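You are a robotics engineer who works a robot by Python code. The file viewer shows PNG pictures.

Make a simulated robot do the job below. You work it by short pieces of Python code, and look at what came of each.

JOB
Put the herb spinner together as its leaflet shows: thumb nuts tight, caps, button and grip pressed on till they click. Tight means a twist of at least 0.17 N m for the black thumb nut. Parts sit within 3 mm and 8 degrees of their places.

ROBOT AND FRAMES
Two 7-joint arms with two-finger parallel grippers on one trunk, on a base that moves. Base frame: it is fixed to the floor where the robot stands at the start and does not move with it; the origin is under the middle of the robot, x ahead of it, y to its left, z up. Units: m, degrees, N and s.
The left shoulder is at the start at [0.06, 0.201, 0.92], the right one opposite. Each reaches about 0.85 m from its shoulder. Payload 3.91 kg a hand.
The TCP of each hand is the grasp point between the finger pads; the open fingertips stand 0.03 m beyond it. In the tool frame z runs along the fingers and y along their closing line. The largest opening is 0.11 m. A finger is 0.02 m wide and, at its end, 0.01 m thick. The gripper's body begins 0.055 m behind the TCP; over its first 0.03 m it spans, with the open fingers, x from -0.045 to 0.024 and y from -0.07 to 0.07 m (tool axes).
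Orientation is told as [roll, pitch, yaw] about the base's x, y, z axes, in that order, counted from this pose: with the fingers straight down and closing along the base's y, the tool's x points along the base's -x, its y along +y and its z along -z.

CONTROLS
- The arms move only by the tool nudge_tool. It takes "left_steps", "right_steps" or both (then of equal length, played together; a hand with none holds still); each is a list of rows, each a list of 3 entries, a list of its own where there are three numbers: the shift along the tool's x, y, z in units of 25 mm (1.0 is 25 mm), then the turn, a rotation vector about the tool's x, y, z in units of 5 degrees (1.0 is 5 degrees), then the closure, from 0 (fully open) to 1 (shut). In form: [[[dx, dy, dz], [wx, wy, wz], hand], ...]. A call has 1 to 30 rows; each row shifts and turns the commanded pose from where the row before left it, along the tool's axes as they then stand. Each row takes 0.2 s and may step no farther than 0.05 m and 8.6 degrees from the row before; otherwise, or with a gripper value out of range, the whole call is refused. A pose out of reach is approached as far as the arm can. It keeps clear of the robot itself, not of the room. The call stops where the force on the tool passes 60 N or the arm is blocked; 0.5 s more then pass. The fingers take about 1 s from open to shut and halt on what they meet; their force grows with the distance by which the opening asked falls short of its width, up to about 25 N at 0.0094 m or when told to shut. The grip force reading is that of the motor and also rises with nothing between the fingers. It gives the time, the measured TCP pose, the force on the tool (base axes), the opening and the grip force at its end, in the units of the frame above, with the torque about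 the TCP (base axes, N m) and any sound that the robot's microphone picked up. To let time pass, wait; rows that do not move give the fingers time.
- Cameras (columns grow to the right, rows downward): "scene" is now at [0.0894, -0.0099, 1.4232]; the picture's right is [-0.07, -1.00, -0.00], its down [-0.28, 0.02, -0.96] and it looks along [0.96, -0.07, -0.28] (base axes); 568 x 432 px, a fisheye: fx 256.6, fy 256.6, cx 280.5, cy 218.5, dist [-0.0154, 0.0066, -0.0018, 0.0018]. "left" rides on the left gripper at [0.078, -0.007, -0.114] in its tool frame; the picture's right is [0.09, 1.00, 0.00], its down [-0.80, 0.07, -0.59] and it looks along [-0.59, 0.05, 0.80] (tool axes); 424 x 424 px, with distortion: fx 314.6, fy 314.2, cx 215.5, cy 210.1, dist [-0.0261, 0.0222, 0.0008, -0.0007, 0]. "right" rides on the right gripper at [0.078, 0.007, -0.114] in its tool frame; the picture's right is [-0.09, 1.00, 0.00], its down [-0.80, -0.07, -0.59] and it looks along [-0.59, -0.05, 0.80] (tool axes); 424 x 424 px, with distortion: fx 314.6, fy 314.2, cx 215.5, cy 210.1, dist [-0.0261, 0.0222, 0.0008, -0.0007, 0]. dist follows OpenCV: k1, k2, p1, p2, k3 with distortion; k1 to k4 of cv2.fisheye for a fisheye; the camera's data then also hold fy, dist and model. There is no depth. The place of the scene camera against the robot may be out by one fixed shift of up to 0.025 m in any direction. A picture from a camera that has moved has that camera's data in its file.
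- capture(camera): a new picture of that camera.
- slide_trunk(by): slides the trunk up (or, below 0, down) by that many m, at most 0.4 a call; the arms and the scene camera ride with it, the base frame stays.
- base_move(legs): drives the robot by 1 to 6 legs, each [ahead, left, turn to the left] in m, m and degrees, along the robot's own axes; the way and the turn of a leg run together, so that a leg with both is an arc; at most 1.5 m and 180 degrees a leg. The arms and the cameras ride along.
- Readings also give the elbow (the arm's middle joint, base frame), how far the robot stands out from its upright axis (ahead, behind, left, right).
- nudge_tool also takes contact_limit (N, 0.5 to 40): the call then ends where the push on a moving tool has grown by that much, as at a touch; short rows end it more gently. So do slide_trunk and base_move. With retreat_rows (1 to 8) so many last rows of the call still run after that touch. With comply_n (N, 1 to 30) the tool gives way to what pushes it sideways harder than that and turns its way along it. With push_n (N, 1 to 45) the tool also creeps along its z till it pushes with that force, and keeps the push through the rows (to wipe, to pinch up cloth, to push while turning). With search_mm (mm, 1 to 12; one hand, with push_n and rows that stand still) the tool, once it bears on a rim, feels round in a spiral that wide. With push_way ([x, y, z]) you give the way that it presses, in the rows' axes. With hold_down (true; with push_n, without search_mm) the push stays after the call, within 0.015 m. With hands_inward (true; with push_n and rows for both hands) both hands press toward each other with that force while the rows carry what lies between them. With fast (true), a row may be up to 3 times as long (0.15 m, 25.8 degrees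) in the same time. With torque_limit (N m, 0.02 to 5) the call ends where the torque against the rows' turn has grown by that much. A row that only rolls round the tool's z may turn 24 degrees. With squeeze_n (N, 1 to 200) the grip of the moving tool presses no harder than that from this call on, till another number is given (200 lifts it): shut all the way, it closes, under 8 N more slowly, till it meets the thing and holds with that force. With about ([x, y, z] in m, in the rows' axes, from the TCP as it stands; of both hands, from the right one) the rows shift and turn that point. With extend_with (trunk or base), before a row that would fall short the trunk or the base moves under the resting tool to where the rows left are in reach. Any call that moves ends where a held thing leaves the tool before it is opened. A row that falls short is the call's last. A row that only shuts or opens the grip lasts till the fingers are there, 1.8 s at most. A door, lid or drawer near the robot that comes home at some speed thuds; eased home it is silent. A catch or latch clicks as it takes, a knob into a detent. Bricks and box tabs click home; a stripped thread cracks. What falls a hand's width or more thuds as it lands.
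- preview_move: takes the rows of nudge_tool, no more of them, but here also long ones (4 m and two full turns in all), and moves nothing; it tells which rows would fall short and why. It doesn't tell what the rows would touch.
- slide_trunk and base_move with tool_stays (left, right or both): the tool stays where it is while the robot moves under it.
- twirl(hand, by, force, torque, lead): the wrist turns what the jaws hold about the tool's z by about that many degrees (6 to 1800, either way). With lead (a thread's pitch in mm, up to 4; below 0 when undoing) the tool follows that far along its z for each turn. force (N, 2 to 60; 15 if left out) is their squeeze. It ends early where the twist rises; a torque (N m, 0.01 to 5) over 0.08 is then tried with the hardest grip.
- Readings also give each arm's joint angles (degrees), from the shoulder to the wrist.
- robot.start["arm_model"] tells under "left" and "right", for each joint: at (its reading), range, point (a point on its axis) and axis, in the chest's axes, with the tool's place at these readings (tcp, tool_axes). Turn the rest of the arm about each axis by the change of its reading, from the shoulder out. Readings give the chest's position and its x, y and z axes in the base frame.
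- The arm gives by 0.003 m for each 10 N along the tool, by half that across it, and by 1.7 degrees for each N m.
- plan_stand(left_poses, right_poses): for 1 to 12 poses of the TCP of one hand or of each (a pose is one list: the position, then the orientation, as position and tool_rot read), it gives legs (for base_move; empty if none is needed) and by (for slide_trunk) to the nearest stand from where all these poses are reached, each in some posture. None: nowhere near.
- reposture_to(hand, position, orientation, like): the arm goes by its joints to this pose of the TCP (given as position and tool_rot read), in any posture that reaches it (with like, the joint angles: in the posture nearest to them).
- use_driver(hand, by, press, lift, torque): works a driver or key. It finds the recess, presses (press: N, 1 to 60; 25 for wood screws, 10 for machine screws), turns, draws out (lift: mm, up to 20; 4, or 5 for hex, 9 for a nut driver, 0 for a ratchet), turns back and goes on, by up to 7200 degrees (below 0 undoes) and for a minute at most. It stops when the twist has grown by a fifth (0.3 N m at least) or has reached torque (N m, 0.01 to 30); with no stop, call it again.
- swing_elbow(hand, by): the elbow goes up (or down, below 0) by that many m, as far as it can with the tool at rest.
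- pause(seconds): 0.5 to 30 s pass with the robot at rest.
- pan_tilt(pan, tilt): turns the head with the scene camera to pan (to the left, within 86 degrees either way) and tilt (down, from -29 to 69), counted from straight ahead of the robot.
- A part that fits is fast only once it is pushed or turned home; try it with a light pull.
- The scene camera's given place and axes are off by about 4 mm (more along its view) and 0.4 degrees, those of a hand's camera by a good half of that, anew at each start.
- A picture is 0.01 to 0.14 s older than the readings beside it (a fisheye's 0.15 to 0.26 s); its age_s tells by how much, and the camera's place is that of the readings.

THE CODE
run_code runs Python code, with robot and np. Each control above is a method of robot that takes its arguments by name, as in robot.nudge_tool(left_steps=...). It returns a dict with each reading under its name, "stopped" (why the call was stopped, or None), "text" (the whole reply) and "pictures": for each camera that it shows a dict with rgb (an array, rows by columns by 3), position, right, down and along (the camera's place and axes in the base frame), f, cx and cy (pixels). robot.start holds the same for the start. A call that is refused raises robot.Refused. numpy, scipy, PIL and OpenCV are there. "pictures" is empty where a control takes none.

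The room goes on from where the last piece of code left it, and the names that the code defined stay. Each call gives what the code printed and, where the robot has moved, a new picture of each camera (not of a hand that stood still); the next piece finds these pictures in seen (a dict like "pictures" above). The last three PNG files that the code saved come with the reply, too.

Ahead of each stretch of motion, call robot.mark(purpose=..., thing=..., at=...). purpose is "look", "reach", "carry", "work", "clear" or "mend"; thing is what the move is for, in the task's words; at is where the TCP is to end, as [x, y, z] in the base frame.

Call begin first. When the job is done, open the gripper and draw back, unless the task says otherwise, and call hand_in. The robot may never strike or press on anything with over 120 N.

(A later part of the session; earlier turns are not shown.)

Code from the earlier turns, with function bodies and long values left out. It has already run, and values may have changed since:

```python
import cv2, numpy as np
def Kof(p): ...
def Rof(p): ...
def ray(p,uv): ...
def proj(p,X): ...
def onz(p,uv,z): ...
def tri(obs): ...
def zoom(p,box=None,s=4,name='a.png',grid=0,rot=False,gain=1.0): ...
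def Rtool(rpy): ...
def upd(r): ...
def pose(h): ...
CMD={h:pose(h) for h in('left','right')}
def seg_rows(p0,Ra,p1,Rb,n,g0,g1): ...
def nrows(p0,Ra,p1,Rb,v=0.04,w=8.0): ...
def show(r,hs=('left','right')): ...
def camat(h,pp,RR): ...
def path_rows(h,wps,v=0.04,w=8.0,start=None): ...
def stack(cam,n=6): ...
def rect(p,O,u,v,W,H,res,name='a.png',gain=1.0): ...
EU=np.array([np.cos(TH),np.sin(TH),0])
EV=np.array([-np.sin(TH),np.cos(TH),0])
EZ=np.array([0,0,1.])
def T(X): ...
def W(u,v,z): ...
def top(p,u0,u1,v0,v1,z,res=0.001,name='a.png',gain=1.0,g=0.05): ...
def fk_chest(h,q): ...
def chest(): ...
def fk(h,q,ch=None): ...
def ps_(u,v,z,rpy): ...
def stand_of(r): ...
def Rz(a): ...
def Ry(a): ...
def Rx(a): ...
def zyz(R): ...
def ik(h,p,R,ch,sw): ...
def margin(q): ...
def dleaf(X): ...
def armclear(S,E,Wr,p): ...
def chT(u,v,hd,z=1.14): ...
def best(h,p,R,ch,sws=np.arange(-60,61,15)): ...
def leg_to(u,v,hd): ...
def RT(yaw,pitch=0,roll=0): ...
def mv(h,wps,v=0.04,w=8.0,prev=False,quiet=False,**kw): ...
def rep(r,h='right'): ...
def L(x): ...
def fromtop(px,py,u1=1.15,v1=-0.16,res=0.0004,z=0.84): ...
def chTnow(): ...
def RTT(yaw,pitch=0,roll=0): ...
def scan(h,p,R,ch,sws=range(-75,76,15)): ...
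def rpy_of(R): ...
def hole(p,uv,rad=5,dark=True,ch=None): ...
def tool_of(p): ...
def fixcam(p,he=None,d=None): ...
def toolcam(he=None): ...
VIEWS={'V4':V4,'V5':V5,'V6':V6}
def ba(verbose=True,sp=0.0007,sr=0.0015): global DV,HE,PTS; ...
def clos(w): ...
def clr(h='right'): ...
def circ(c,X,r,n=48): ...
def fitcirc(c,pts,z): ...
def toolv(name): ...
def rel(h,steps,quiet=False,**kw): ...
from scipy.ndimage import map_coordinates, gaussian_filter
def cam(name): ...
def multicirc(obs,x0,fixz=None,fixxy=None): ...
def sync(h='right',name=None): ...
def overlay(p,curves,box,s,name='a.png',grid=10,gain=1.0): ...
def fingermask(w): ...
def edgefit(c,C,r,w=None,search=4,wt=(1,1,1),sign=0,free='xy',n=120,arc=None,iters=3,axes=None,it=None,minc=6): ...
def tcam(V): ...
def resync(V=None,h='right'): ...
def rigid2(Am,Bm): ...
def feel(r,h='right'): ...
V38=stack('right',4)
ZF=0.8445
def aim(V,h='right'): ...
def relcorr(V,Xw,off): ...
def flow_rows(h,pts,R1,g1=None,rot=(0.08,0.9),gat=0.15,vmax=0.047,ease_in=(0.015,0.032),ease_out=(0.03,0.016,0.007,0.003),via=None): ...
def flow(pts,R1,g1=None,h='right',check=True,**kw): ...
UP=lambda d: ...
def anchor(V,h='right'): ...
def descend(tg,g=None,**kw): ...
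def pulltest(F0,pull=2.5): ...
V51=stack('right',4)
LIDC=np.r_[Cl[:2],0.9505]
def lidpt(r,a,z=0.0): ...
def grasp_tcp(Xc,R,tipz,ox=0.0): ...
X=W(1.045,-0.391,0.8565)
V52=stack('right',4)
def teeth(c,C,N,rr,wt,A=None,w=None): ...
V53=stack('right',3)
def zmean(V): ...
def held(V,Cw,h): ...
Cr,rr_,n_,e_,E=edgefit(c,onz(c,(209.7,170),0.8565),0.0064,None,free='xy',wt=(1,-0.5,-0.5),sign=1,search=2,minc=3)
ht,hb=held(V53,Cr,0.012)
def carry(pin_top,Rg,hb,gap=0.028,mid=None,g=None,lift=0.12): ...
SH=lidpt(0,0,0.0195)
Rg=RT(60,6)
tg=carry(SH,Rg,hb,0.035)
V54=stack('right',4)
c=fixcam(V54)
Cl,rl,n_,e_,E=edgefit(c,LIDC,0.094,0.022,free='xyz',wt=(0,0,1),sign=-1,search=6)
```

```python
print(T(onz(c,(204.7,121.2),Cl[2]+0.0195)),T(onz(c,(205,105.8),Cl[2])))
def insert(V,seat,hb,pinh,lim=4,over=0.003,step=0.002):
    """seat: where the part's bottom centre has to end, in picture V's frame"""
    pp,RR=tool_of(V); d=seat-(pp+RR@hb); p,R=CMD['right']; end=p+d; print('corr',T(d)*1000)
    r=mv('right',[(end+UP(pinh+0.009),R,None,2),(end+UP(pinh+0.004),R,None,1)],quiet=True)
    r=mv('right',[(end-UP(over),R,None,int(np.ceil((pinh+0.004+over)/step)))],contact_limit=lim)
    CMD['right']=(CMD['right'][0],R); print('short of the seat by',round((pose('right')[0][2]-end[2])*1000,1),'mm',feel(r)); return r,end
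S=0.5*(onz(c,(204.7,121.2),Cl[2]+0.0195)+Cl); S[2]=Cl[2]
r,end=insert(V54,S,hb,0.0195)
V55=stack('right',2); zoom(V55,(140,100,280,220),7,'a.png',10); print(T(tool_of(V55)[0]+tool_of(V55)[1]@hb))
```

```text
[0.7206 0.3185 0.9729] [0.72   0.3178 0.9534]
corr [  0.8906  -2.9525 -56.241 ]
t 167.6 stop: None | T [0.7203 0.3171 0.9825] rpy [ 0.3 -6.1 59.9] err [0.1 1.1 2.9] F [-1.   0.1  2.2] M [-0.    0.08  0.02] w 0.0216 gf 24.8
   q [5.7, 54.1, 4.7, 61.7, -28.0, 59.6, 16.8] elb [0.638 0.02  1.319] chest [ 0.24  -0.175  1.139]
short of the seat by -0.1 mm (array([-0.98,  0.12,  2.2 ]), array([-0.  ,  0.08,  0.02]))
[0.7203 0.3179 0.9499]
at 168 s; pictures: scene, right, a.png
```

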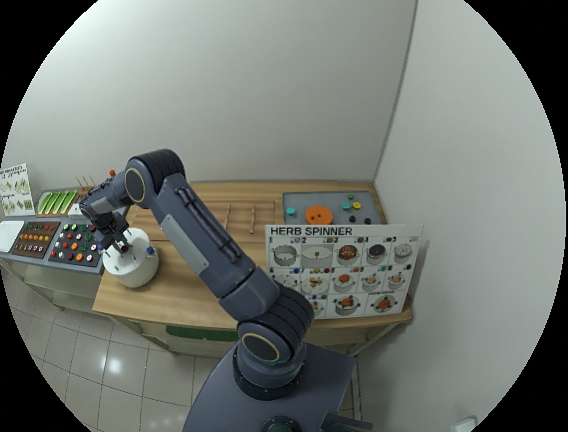

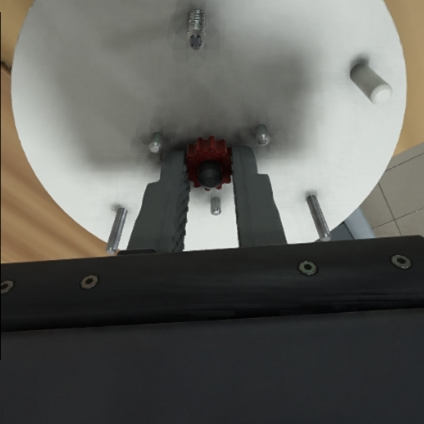

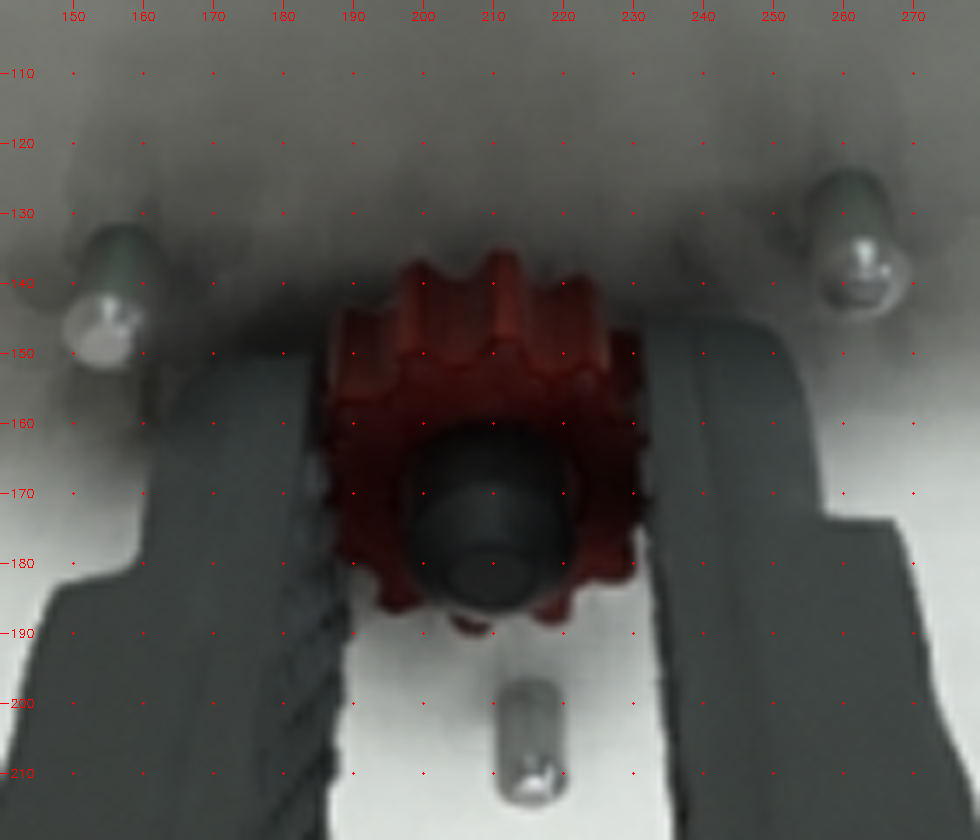

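```python
def release(w,V=None,R=None):
    R=CMD['right'][1] if R is None else R
    r=rel('right',[((0,0,0),1,clos(w))],quiet=True)
    V=stack('right',1); resync(V); CMD['right']=(CMD['right'][0],R); return V
robot.mark(purpose='clear',thing='red gear',at=L(CMD['right'][0]+UP(0.07)))
V=release(0.031); p=CMD['right'][0].copy()
c=fixcam(V); Cl,rl,n_,e_,E=edgefit(c,LIDC,0.094,0.031,free='xyz',wt=(0,0,1),sign=-1,search=6); print('lid',T(Cl),n_,e_)
AT=np.stack([EU,EV,EZ],1)
pp,RR=tool_of(V); SUNPH=teeth(c,pp+RR@hb,12,0.0118,(1,-0.5,-0.5),AT,0.031); print(SUNPH, teeth(c,pp+RR@ht,12,0.0118,(1,0,0),AT,0.031))
X=W(0.8253,-0.2763,0.857); Rg=RT(45); tg=grasp_tcp(X-UP(0.006),Rg,0.847)
robot.mark(purpose='reach',thing='yellow gear',at=L(tg))
flow([p+UP(0.09),W(0.86,0.03,1.07),W(0.89,-0.22,1.0),tg+W(0.015,0,0.08),tg+UP(0.04)],Rg,clos(0.047))
V56=stack('right',4); VIEWS['V56']=V56; c=fixcam(V56); print(T(tool_of(V56)[0]),proj(c,X))
zoom(V56,(140,70,280,210),7,'a.png',10); s=stack('scene',2); zoom(s,(230,120,400,290),5,'b.png');
```

```text
lid [0.7215 0.3176 0.9514] 56 0.11
(np.float64(10.060757831367539), np.float64(0.5850737831556964)) (np.float64(12.948891864276797), np.float64(1.9334802485992673))
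t 172.7 stop: None | T [ 0.8234 -0.2757  0.9159] rpy [ 0.  -0.2 45.1] err [-1.9  0.6 -1.1] F [ 0.2 -0.6 -0.1] M [-0.02  0.03 -0.01] w 0.0464 gf 0.0
   q [73.4, 22.1, -7.5, 108.5, -0.8, 29.6, -56.7] elb [ 0.667 -0.246  1.392] chest [ 0.241 -0.177  1.141]
   leaflet clearance 0.105 swivel 1 reach 0.38
[ 0.8235 -0.2757  0.916 ] [207.2201 143.2674]
at 173 s; pictures: scene, right, a.png, b.png
```

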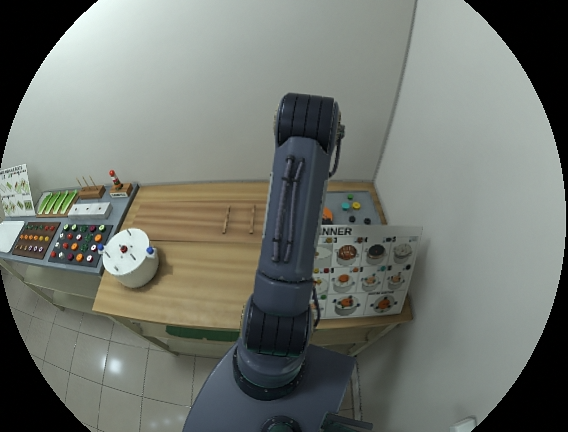

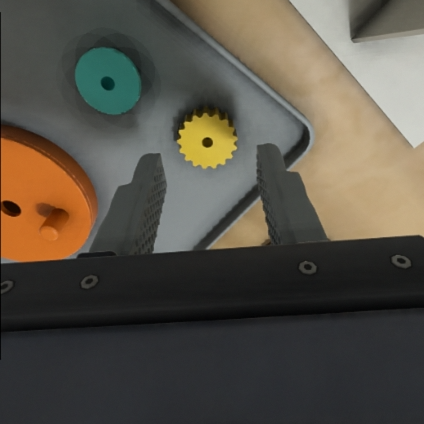

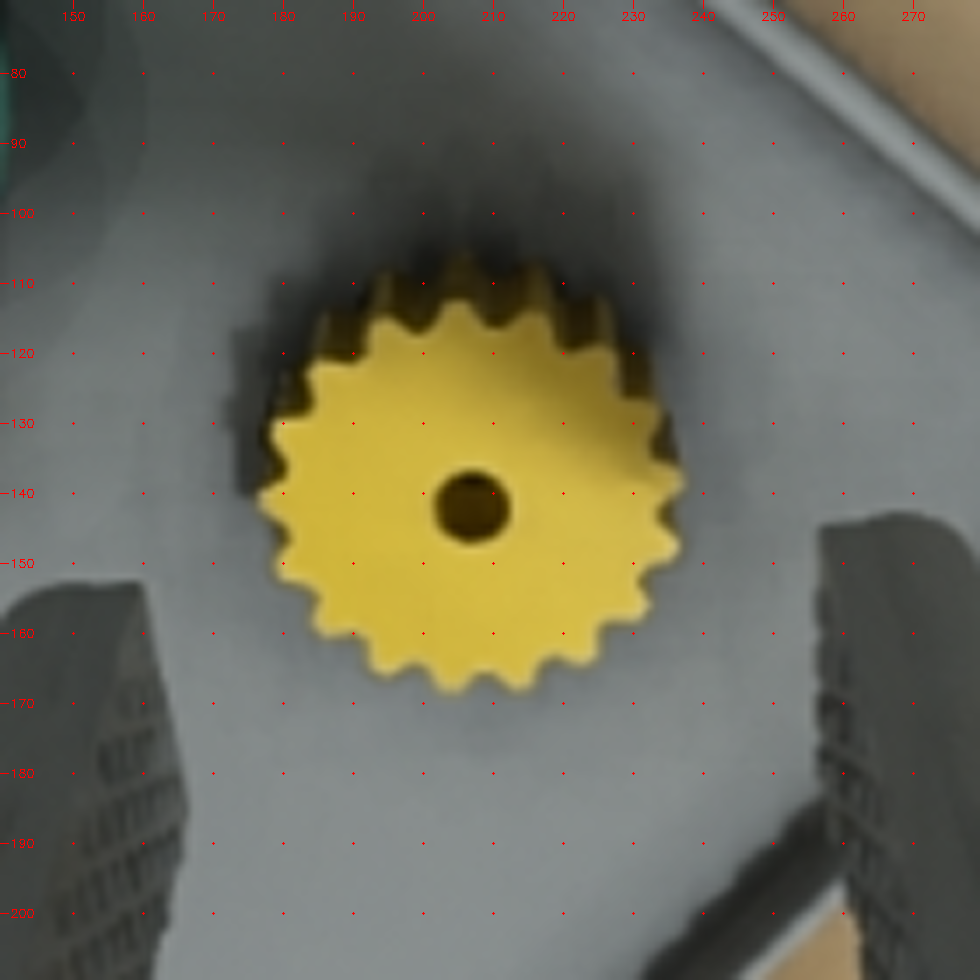

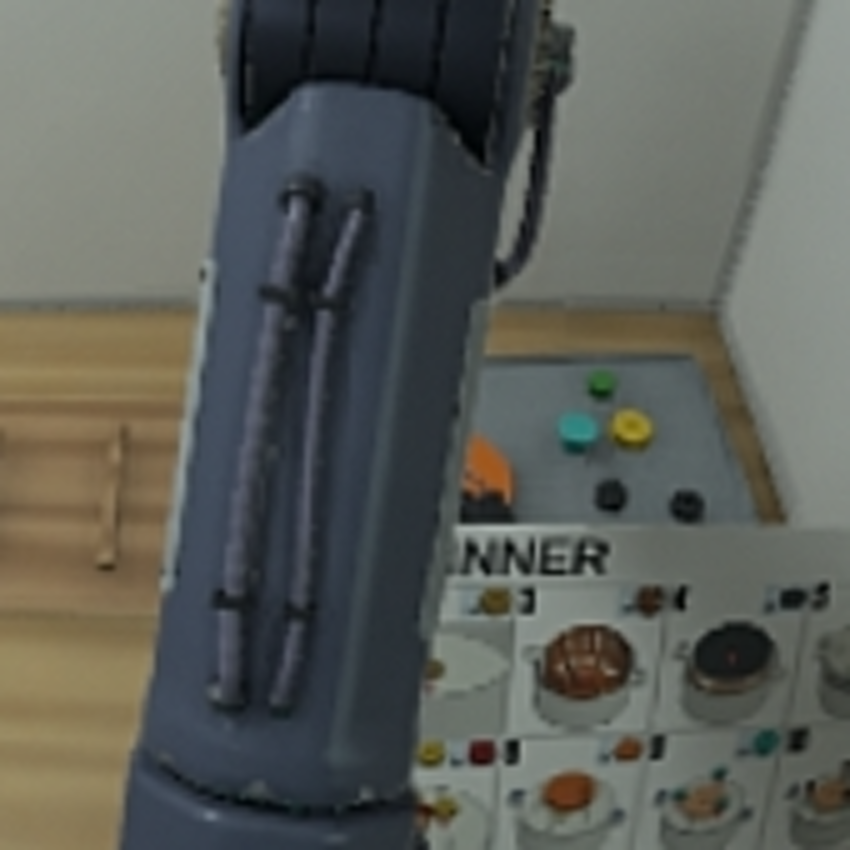

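```python
def findhole(V,X,rh,w,wt=(1,1,1),search=6):
    c=fixcam(V); uv=proj(c,X); uv=hole(V,uv,int(search+3)) ; uv=hole(V,uv,8)
    C,r_,n_,e_,E=edgefit(c,onz(c,uv,X[2]),rh,None,free='xyr',wt=wt,sign=1,search=2.5,minc=3); print('hole',T(C),round(r_,5),n_,e_); return C
Cy=findhole(V56,X,0.0033,0.047,(1,1,0))
print('strut foot',T(onz(c,[(352,42),(420,35)],0.845)))
anchor(V56); tg=grasp_tcp(Cy-UP(0.006),Rg,0.847); r=descend(tg,1.0); clr()
V57=stack('right',3); pp,RR=tool_of(V57); dz=zmean(V57)-pp[2]; c=fixcam(V57)
Cy2=findhole(V57,Cy-UP(dz),0.0033,0.034,(1,1,0)); ht,hb=held(V57,Cy2,0.012); print(ht,hb)
ph=teeth(c,Cy2,17,0.0175,(1,1,-2),AT,0.034); print(ph)
def meshyaw(a,ph,yaw_now,yaw_want):
    fs=(SUN-a+15)%30-15; want=(a+180-fs*12/17+180/17); P=360/17
    d=((want-(ph+yaw_want-yaw_now))+P/2)%P-P/2; return yaw_want+d
SUN=12.9; yw=meshyaw(-60,ph[0],45,112); print(yw)
zoom(V57,(140,100,280,240),7,'b.png',10)
LIDC=W(0.7203,0.3182,0.9505); Rg=RT(yw); PT=lidpt(0.029,-60,0.012)
robot.mark(purpose='carry',thing='yellow gear',at=L(lidpt(0.029,-60)-Rg@hb))
tg=PT+UP(0.043)-Rg@hb; p=CMD['right'][0].copy()
flow([p+UP(0.05),W(0.885,-0.235,1.0),W(0.87,0.0,1.08),tg+UP(0.05),tg],Rg,rot=(0.25,0.9))
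def lidfit(V,w,C0=None):
    c=fixcam(V); Cl,rl,n_,e_,E=edgefit(c,LIDC if C0 is None else C0,0.094,w,free='xyz',wt=(0,0,1),sign=-1,search=6); print('lid',T(Cl),n_,e_); return c,Cl
V58=stack('right',4); c,Cl=lidfit(V58,0.034); S=Cl+W(0.029*np.cos(-np.pi/3),0.029*np.sin(-np.pi/3),0); print(proj(c,S),proj(c,S+UP(0.012)))
overlay(V58,[circ(c,S,0.003,16),circ(c,S+UP(0.012),0.0015,8)],(160,80,260,200),8,'a.png')
```

```text
hole [ 0.8248 -0.2769  0.857 ] 0.0032 120 0.01
strut foot [[ 0.7354 -0.251   0.845 ]
 [ 0.7103 -0.2264  0.845 ]]
t 175.6 stop: None | T [ 0.8245 -0.2767  0.8774] rpy [ 0.  -0.1 45.1] err [-0.3  0.2  0.4] F [ 0.6 -0.3  2.6] M [-0.04  0.01  0.  ] w 0.0319 gf 24.8
   q [74.4, 28.6, -6.9, 107.0, 0.0, 24.7, -57.4] elb [ 0.696 -0.249  1.368] chest [ 0.241 -0.177  1.141]
   leaflet clearance 0.094 swivel 0 reach 0.387
hole [ 0.826  -0.2774  0.8563] 0.00325 120 0.01
[0.0009 0.     0.0197] [0.0009 0.     0.0317]
(np.float64(-9.878206536333842), np.float64(23.785465107842754))
112.83114771280444
t 180.6 stop: None | T [0.7337 0.2928 1.0411] rpy [ -0.1  -0.3 112.5] err [-0.8 -1.2  3.9] F [-0.3 -0.7 -0.2] M [ 0.02 -0.02  0.01] w 0.0319 gf 24.9
   q [9.7, 50.9, 13.0, 56.3, -31.1, 75.0, -37.8] elb [ 0.655 -0.002  1.323] chest [ 0.242 -0.173  1.139]
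   leaflet clearance 0.222 swivel 31 reach 0.573
lid [0.721  0.3167 0.9518] 71 0.19
[210.4916 119.9481] [210.3607 126.9787]
at 181 s; pictures: scene, right, b.png, a.png
```

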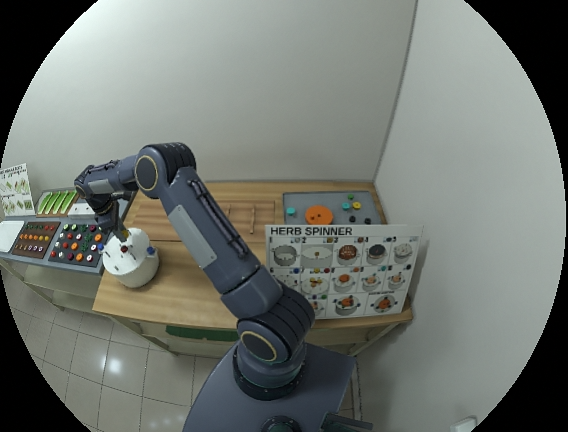

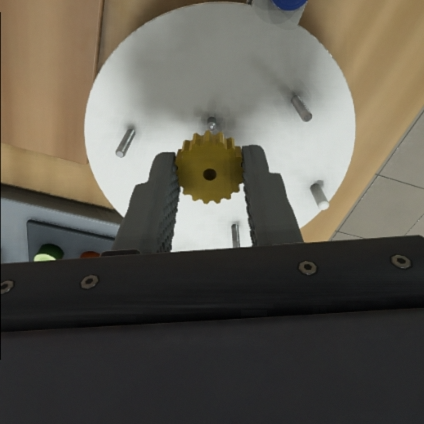

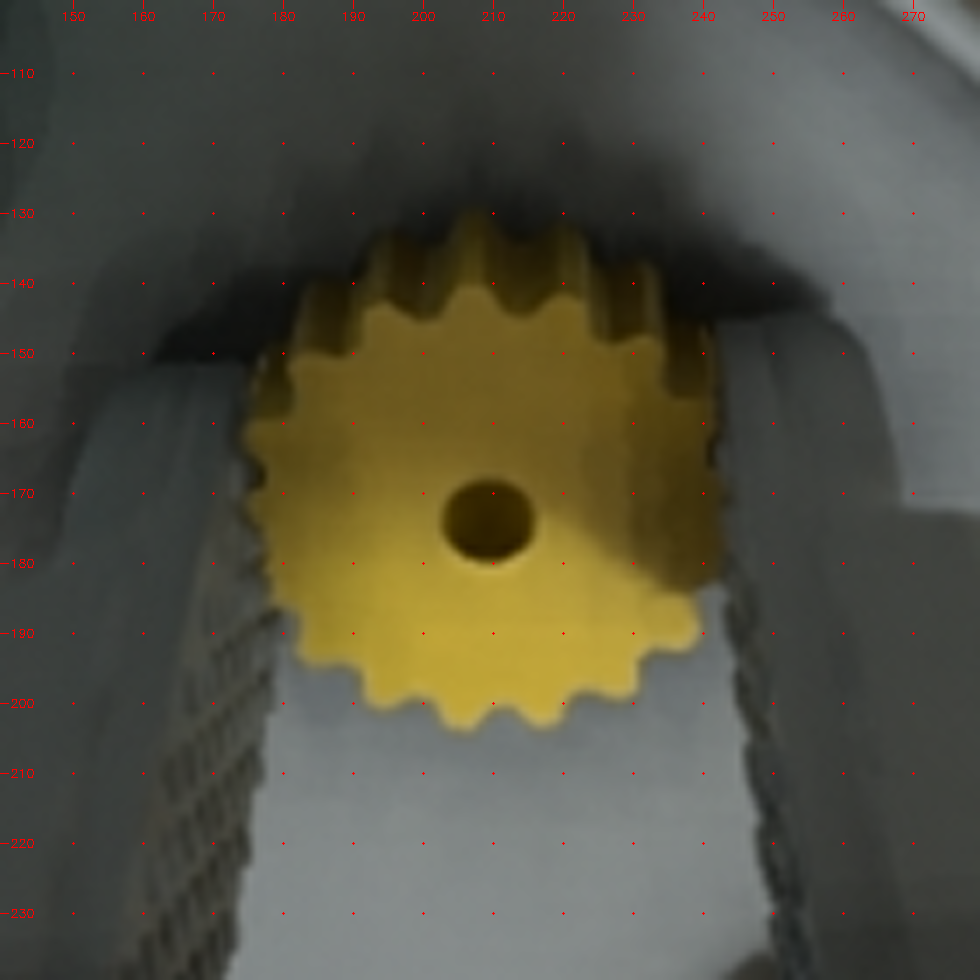

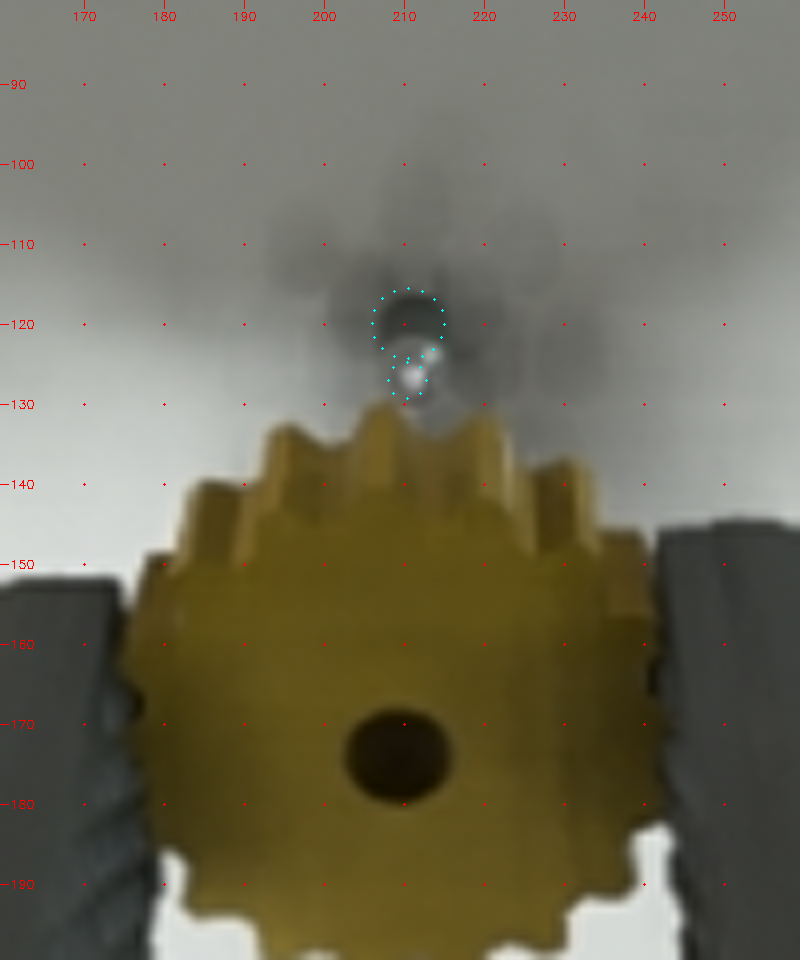

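```python
S=onz(c,(211.0,120.3),Cl[2]); print(T(S-Cl))
r,end=insert(V58,S,hb,0.012,over=0.004)
V59=stack('right',2); zoom(V59,(140,100,280,240),7,'a.png',10); print(T(tool_of(V59)[0]+tool_of(V59)[1]@hb))
```

```text
[ 0.0141 -0.025   0.    ]
corr [  0.01    -1.57   -55.4404]
t 183.5 stop: stopped in row 7 (right hand): the force on the tool changed by as much as was asked; the commanded pose now lies on the row's line, as far along as the tool got | T [0.7355 0.2928 0.9914] rpy [  0.   -0.3 112.5] err [0. 0. 0.] F [-0.9 -0.5  0.2] M [-0.    0.01 -0.01] w 0.0319 gf 24.9
   q [11.9, 54.2, 13.6, 58.8, -33.2, 69.5, -36.5] elb [0.661 0.005 1.309] chest [ 0.242 -0.173  1.139]
   stopped in row 7 (right hand) : the force on the tool changed by as much as was asked; the commanded pose now lies on the row's line, as far along as the tool got
short of the seat by 9.6 mm (array([-0.9 , -0.48,  0.2 ]), array([-0.  ,  0.01, -0.01]))
[0.7359 0.2935 0.9607]
at 183 s; pictures: scene, right, a.png
```

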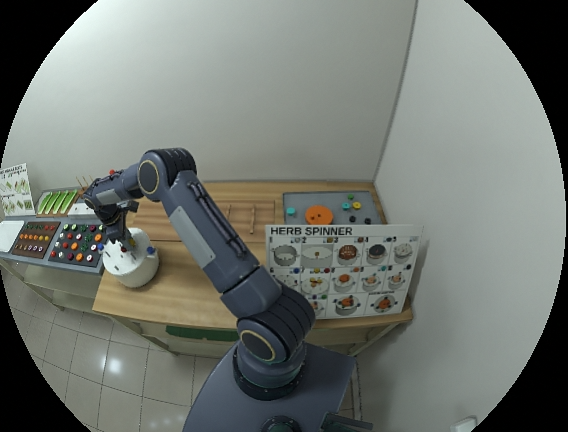

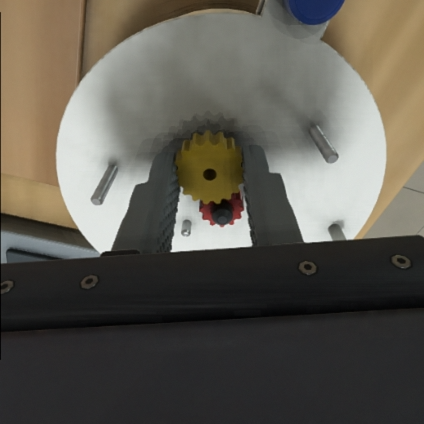

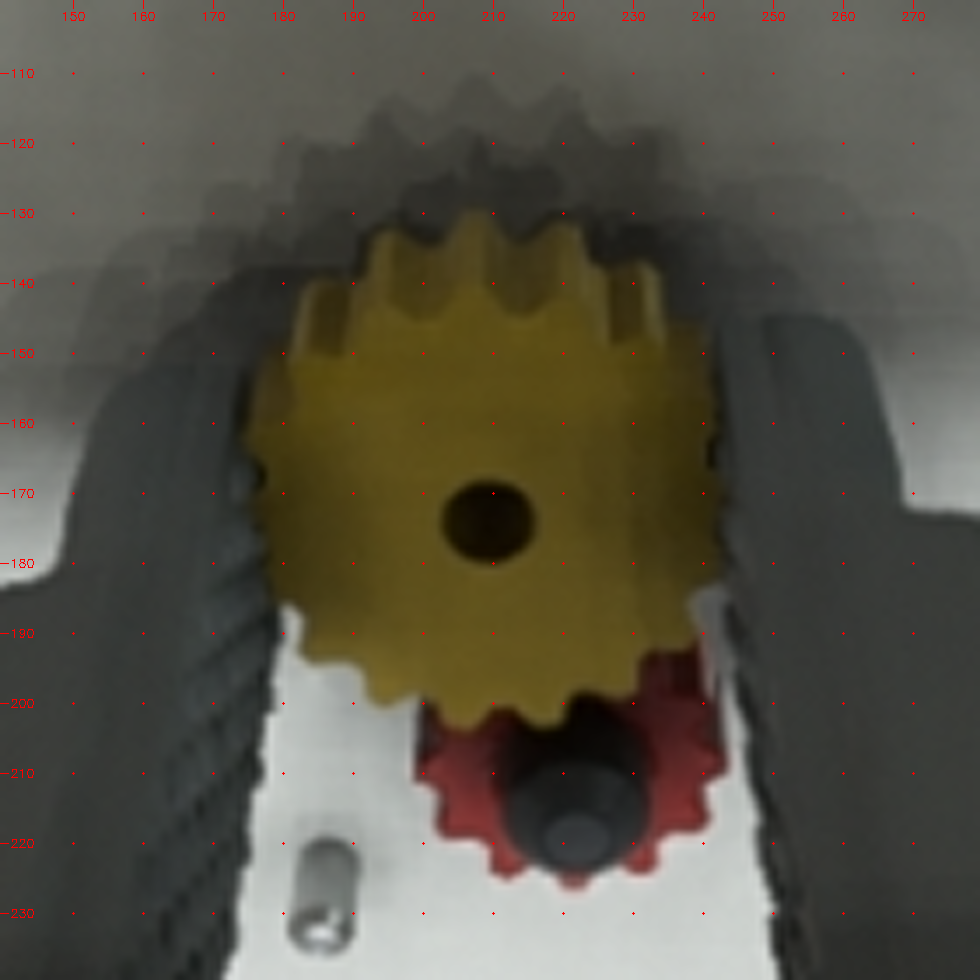

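```python
def offset_now(V,w,dS,hb):
    c,Cl=lidfit(V,w); pp,RR=tool_of(V); d=Cl+dS-(pp+RR@hb); print('seat - part (mm, table axes)',T(d)*1000); return d
dS=S-Cl; d=offset_now(V59,0.034,dS,hb)
```

```text
lid [0.7216 0.3178 0.9525] 70 0.11
seat - part (mm, table axes) [-0.2073 -0.654  -8.1415]
at 183 s; pictures: none, as the robot has not moved
```

```python
def finish(d,lim=7,over=0.004):
    p,R=CMD['right']; q=p+d*[1,1,0]*1.15
    r=mv('right',[(q,R,None,1),(q+UP(d[2]-over),R,None,int(np.ceil((-d[2]+over)/0.002)))],contact_limit=lim); CMD['right']=(CMD['right'][0],R); print(feel(r)); return r
r=finish(d)
V60=stack('right',2); d=offset_now(V60,0.034,dS,hb); zoom(V60,(140,100,280,240),7,'a.png',10);
```

```text
t 185.4 stop: None | T [0.7334 0.2921 0.9816] rpy [ -0.2  -0.5 112.5] err [-1.9  0.1  2.3] F [-0.8  3.8  1.8] M [ 0.09 -0.02  0.  ] w 0.0319 gf 25.2
   q [12.2, 54.7, 13.4, 59.6, -33.4, 67.8, -36.2] elb [0.666 0.005 1.305] chest [ 0.242 -0.173  1.139]
(array([-0.84,  3.82,  1.8 ]), array([ 0.09, -0.02,  0.  ]))
lid [0.7202 0.3165 0.9517] 67 0.11
seat - part (mm, table axes) [ 0.3371 -0.5932  1.2596]
at 185 s; pictures: scene, right, a.png
```

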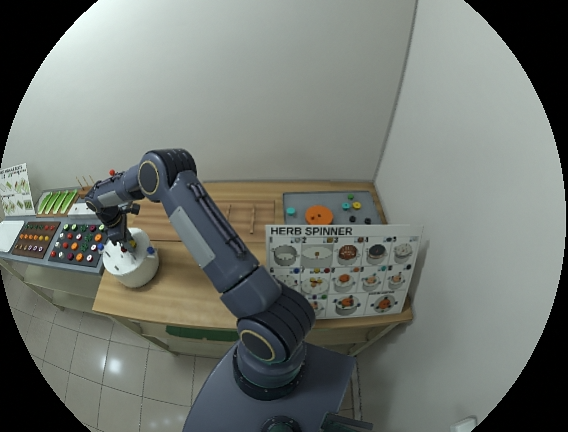

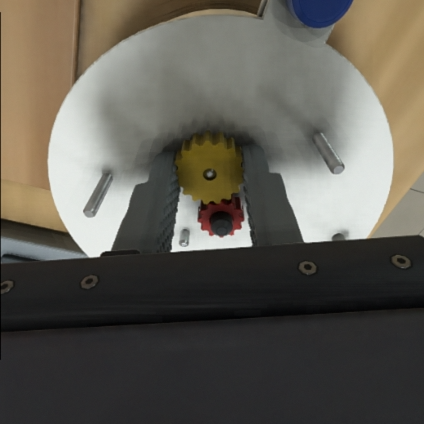

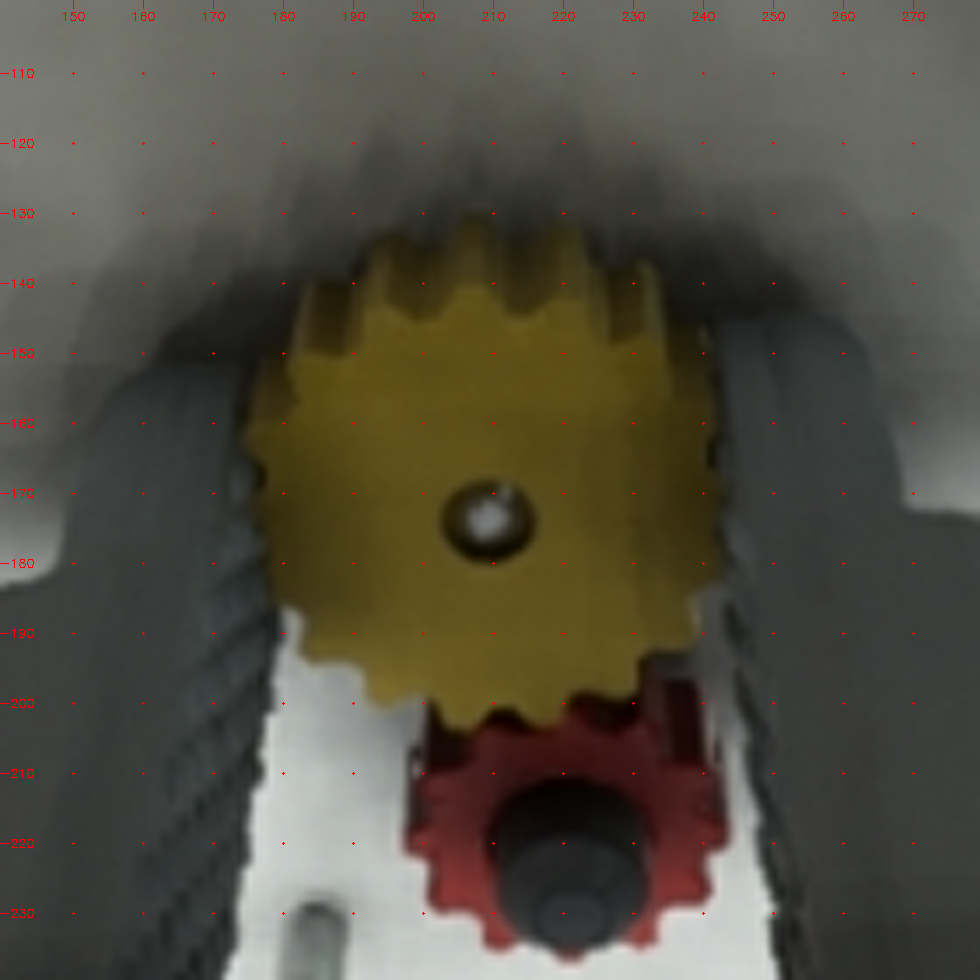

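```python
RL=0.0947
def lidfit(V,w,C0=None):
    c=fixcam(V); Cl,rl,n_,e_,E=edgefit(c,LIDC if C0 is None else C0,RL,w,free='xyz',wt=(0,0,1),sign=-1,search=6); print('lid',T(Cl),n_,e_); return c,Cl
offset_now(V60,0.034,dS*1.007,hb); 
for V_,w in((V58,0.034),(V54,0.022),(V51,0.036),(V38,0.04)): lidfit(V_,w)
robot.mark(purpose='clear',thing='yellow gear',at=L(CMD['right'][0]+UP(0.07)))
V=release(0.043); p=CMD['right'][0].copy()
ch=chTnow()
for yaw in(-30,-45,-60,0): 
    print(yaw); scan('right',(0.8705,-0.5496,0.877),RTT(yaw),ch,[-15,0,15])
```

```text
lid [0.7199 0.3172 0.9506] 67 0.11
seat - part (mm, table axes) [ 0.1721 -0.0173  0.1827]
lid [0.7207 0.3175 0.9503] 71 0.19
lid [0.7204 0.3185 0.952 ] 64 0.09
lid [0.7197 0.32   0.9501] 85 0.11
lid [0.7194 0.3187 0.9484] 85 0.11
-30
  sw -15 [102.  47. -12.  63.  19.  52. -20.] clear 0.11 E [ 0.71 -0.36  1.27]
  sw 0 [113.  47.   8.  63.  -0.  51. -10.] clear 0.103 E [ 0.69 -0.39  1.28]
  sw 15 [122.  49.  28.  63. -19.  52.   0.] clear 0.092 E [ 0.66 -0.43  1.27]
-45
  sw -15 [102.  47. -12.  63.  19.  52.  -5.] clear 0.11 E [ 0.71 -0.36  1.27]
  sw 0 [113.  47.   8.  63.  -0.  51.   5.] clear 0.103 E [ 0.69 -0.39  1.28]
  sw 15 [122.  49.  28.  63. -19.  52.  15.] clear 0.092 E [ 0.66 -0.43  1.27]
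-60
  sw -15 [102.  47. -12.  63.  19.  52.  10.] clear 0.11 E [ 0.71 -0.36  1.27]
  sw 0 [113.  47.   8.  63.  -0.  51.  20.] clear 0.103 E [ 0.69 -0.39  1.28]
  sw 15 [122.  49.  28.  63. -19.  52.  30.] clear 0.092 E [ 0.66 -0.43  1.27]
0
  sw -15 [102.  47. -12.  63.  19.  52. -50.] clear 0.11 E [ 0.71 -0.36  1.27]
  sw 0 [113.  47.   8.  63.  -0.  51. -40.] clear 0.103 E [ 0.69 -0.39  1.28]
  sw 15 [122.  49.  28.  63. -19.  52. -30.] clear 0.092 E [ 0.66 -0.43  1.27]
at 186 s; pictures: scene, right
```

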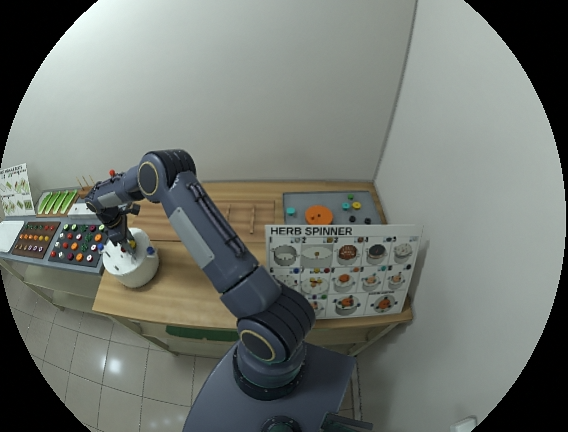

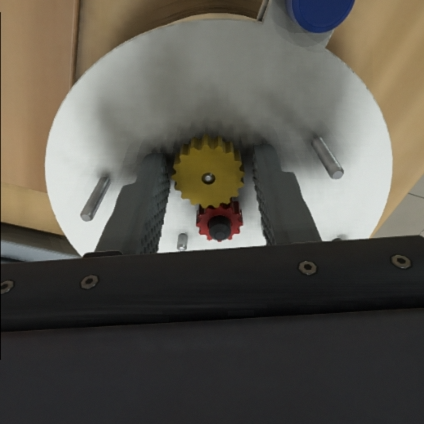

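```python
LIDC=W(0.720,0.3173,0.9505)
X=W(0.8705,-0.5496,0.857); Rg=RT(-20); tg=grasp_tcp(X-UP(0.006),Rg,0.8475)
robot.mark(purpose='reach',thing='yellow gear',at=L(tg))
flow([p+UP(0.09),W(0.88,0.0,1.07),W(0.92,-0.35,1.03),tg+W(0.01,0.01,0.10),tg+UP(0.04)],Rg,clos(0.045),rot=(0.12,0.88))
V61=stack('right',4); print(T(tool_of(V61)[0])); Cy=findhole(V61,X,0.0033,0.045,(1,1,0))
overlay(V61,[circ(fixcam(V61),Cy,0.0033,16)],(0,0,424,260),3,'a.png',20)
```

```text
t 192.3 stop: None | T [ 0.8725 -0.5495  0.9155] rpy [  0.2  -0.2 -19.9] err [ 2.   0.1 -2. ] F [-0.5 -0.  -0.3] M [0.03 0.04 0.02] w 0.045 gf 0.0
   q [99.3, 42.7, -17.2, 65.1, 22.8, 55.8, -32.7] elb [ 0.713 -0.343  1.295] chest [ 0.242 -0.176  1.14 ]
   leaflet clearance 0.132 swivel -18 reach 0.548
[ 0.8724 -0.5492  0.9157]
hole [ 0.8707 -0.5495  0.857 ] 0.00326 120 0.0
at 192 s; pictures: scene, right, a.png
```

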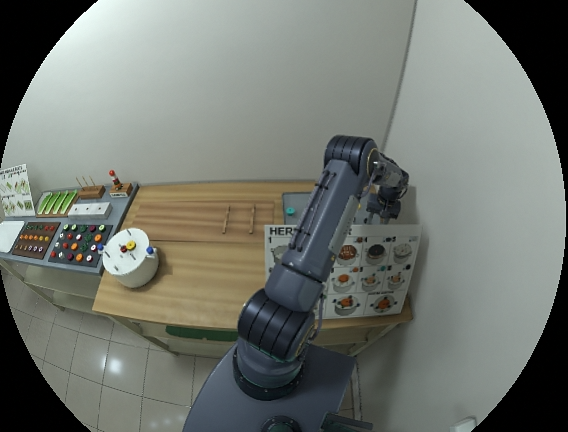

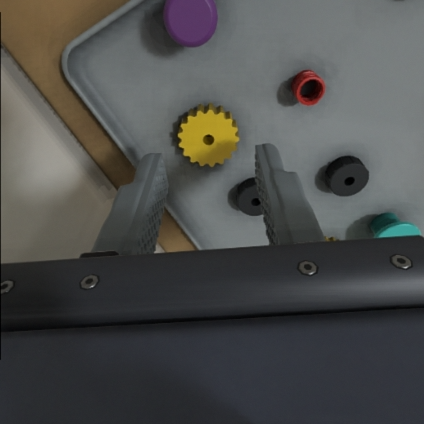

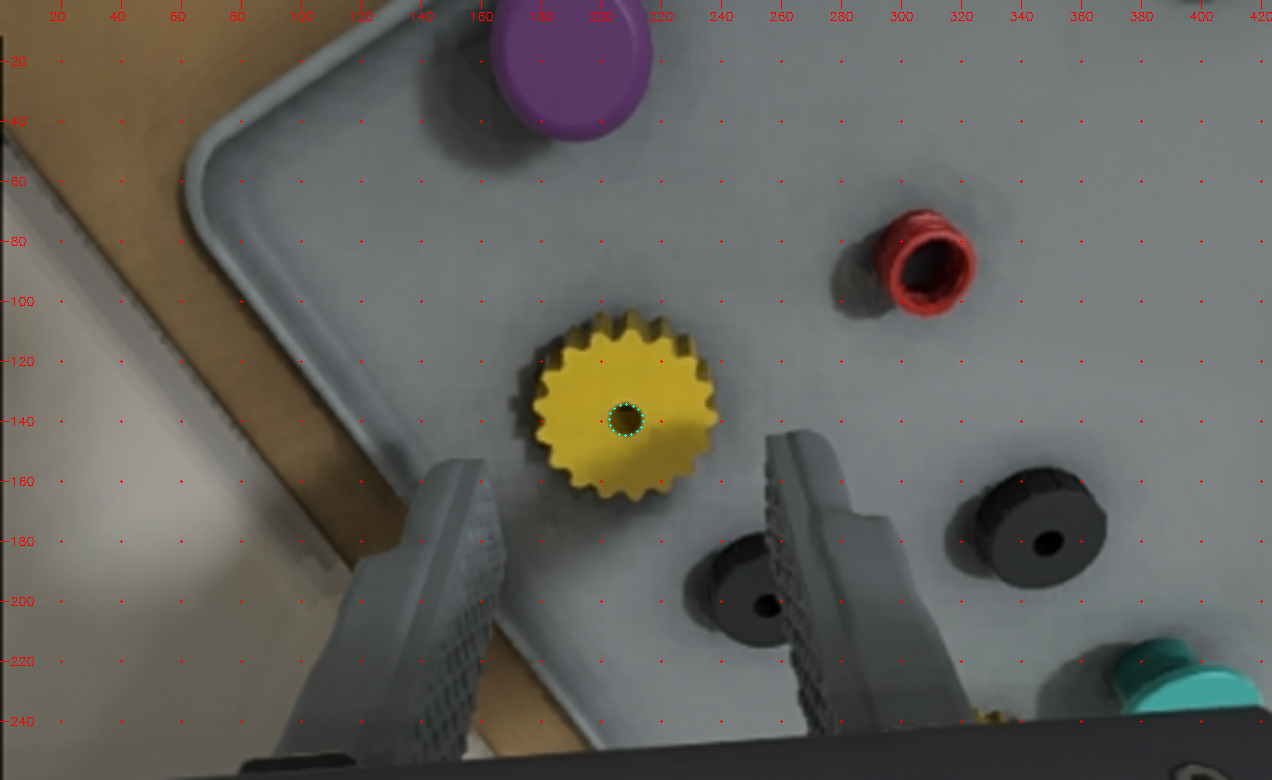

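```python
def pick_gear(Vh,Cy,Rg,tipz=0.8475):
    anchor(Vh); tg=grasp_tcp(Cy-UP(0.006),Rg,tipz); r=descend(tg,1.0); clr()
    V=stack('right',3); pp,RR=tool_of(V); dz=zmean(V)-pp[2]; c=fixcam(V)
    C2=findhole(V,Cy-UP(dz),0.0033,0.034,(1,1,0)); ht,hb=held(V,C2,0.012); ph=teeth(c,C2,17,0.0175,(1,1,-2),AT,0.034); print(ht,hb,ph); return ht,hb,ph
ht,hb,ph=pick_gear(V61,Cy,Rg)
yw=meshyaw(180,ph[0],-20,5); print(yw); Rg=RT(yw); dS=W(-0.029,0,0)
robot.mark(purpose='carry',thing='yellow gear',at=L(LIDC+dS-Rg@hb))
tg=LIDC+dS+UP(0.012+0.043)-Rg@hb; p=CMD['right'][0].copy()
flow([p+UP(0.10),W(0.93,-0.35,1.03),W(0.87,0.0,1.08),tg+UP(0.05),tg],Rg,rot=(0.25,0.9))
V62=stack('right',4); c,Cl=lidfit(V62,0.034); S=Cl+dS; print(proj(c,S),proj(c,S+UP(0.012)))
overlay(V62,[circ(c,S,0.003,16),circ(c,S+UP(0.012),0.0015,8)],(160,80,260,200),8,'a.png')
```

```text
t 194.9 stop: None | T [ 0.8711 -0.5502  0.8774] rpy [  0.3   0.1 -19.7] err [ 0.4 -0.7 -0.1] F [ 0.1  0.6 -0.5] M [0.01 0.   0.03] w 0.0311 gf 25.5
   q [99.8, 47.1, -16.4, 64.1, 23.7, 52.9, -33.2] elb [ 0.717 -0.353  1.269] chest [ 0.242 -0.176  1.14 ]
   leaflet clearance 0.113 swivel -18 reach 0.551
hole [ 0.8711 -0.5495  0.8569] 0.00327 120 0.09
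[0.0009 0.     0.0203] [ 0.0009 -0.      0.0323] (np.float64(1.8852120139884596), np.float64(21.07167583742256))
0.7736115154232603
t 201.2 stop: None | T [0.6901 0.3158 1.0394] rpy [0.6 0.2 0.8] err [-1.8 -1.5  1.6] F [-0.7 -0.4  1. ] M [ 0.01  0.   -0.01] w 0.0311 gf 24.9
   q [-2.0, 52.0, -2.1, 56.5, -19.1, 72.2, 73.5] elb [0.608 0.024 1.338] chest [ 0.241 -0.174  1.14 ]
   leaflet clearance 0.243 swivel 19 reach 0.573
lid [0.7204 0.3192 0.9502] 66 0.22
[211.4886 122.8522] [211.5978 129.7768]
at 201 s; pictures: scene, right, a.png
```

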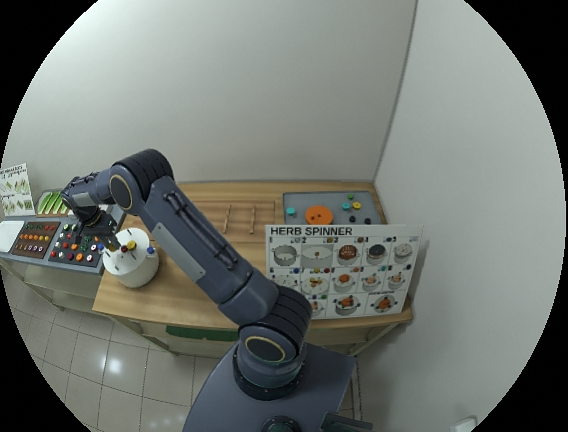

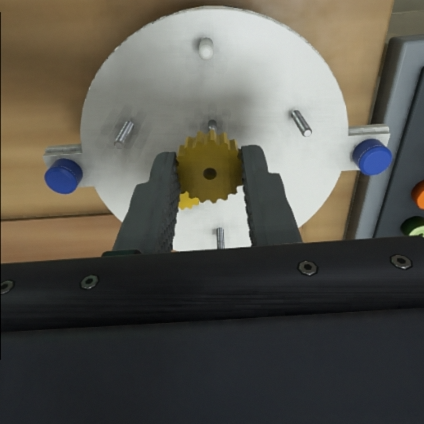

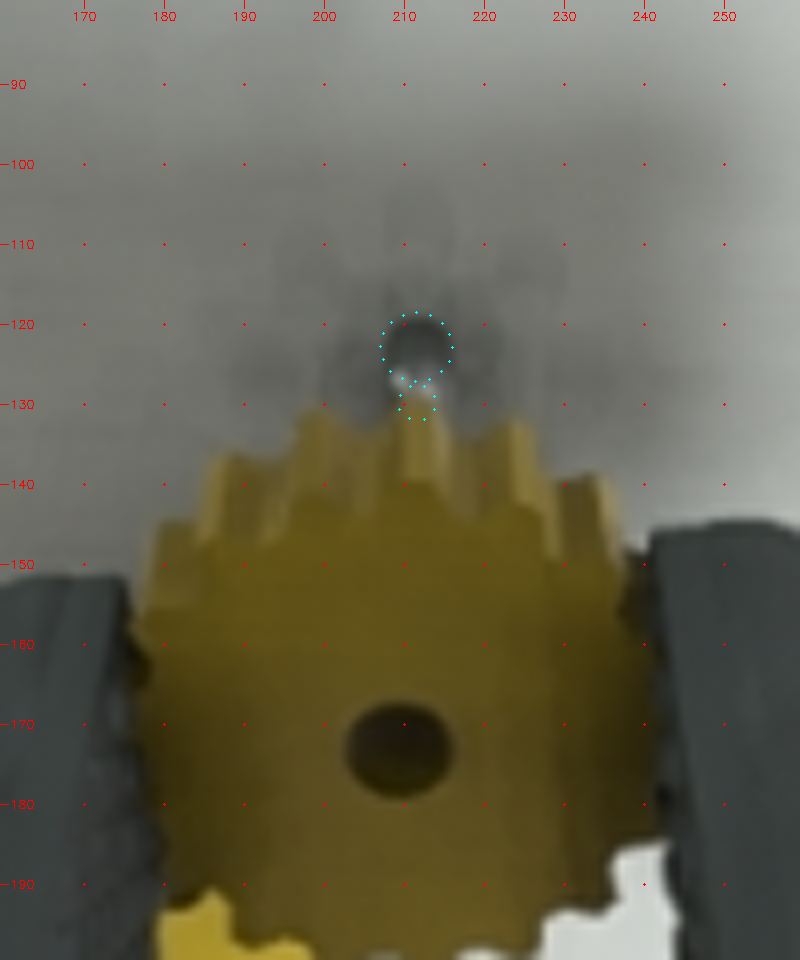

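```python
S=onz(c,(211.7,123.2),Cl[2]); dS=S-Cl; print(T(dS))
r,end=insert(V62,S,hb,0.012,lim=6,over=0.004)
V63=stack('right',2); d=offset_now(V63,0.034,dS,hb); zoom(V63,(140,100,280,240),7,'a.png',10);
```

```text
[-0.0287  0.0001  0.    ]
corr [  1.2144   1.4672 -57.4079]
t 204.9 stop: stopped in row 10 (right hand): the force on the tool changed by as much as was asked; the commanded pose now lies on the row's line, as far along as the tool got | T [0.6914 0.317  0.982 ] rpy [0.  0.1 0.7] err [0. 0. 0.] F [ 0.5 -0.2  0.2] M [ 0.04 -0.02 -0.02] w 0.0311 gf 24.9
   q [-0.4, 56.7, -3.0, 58.0, -19.1, 66.1, 73.6] elb [0.614 0.044 1.317] chest [ 0.241 -0.174  1.14 ]
   stopped in row 10 (right hand) : the force on the tool changed by as much as was asked; the commanded pose now lies on the row's line, as far along as the tool got
short of the seat by 1.6 mm (array([ 0.47, -0.17,  0.2 ]), array([ 0.04, -0.02, -0.02]))
lid [0.7182 0.3184 0.9508] 66 0.19
seat - part (mm, table axes) [-0.9276  0.2298  0.5151]
at 205 s; pictures: scene, right, a.png
```

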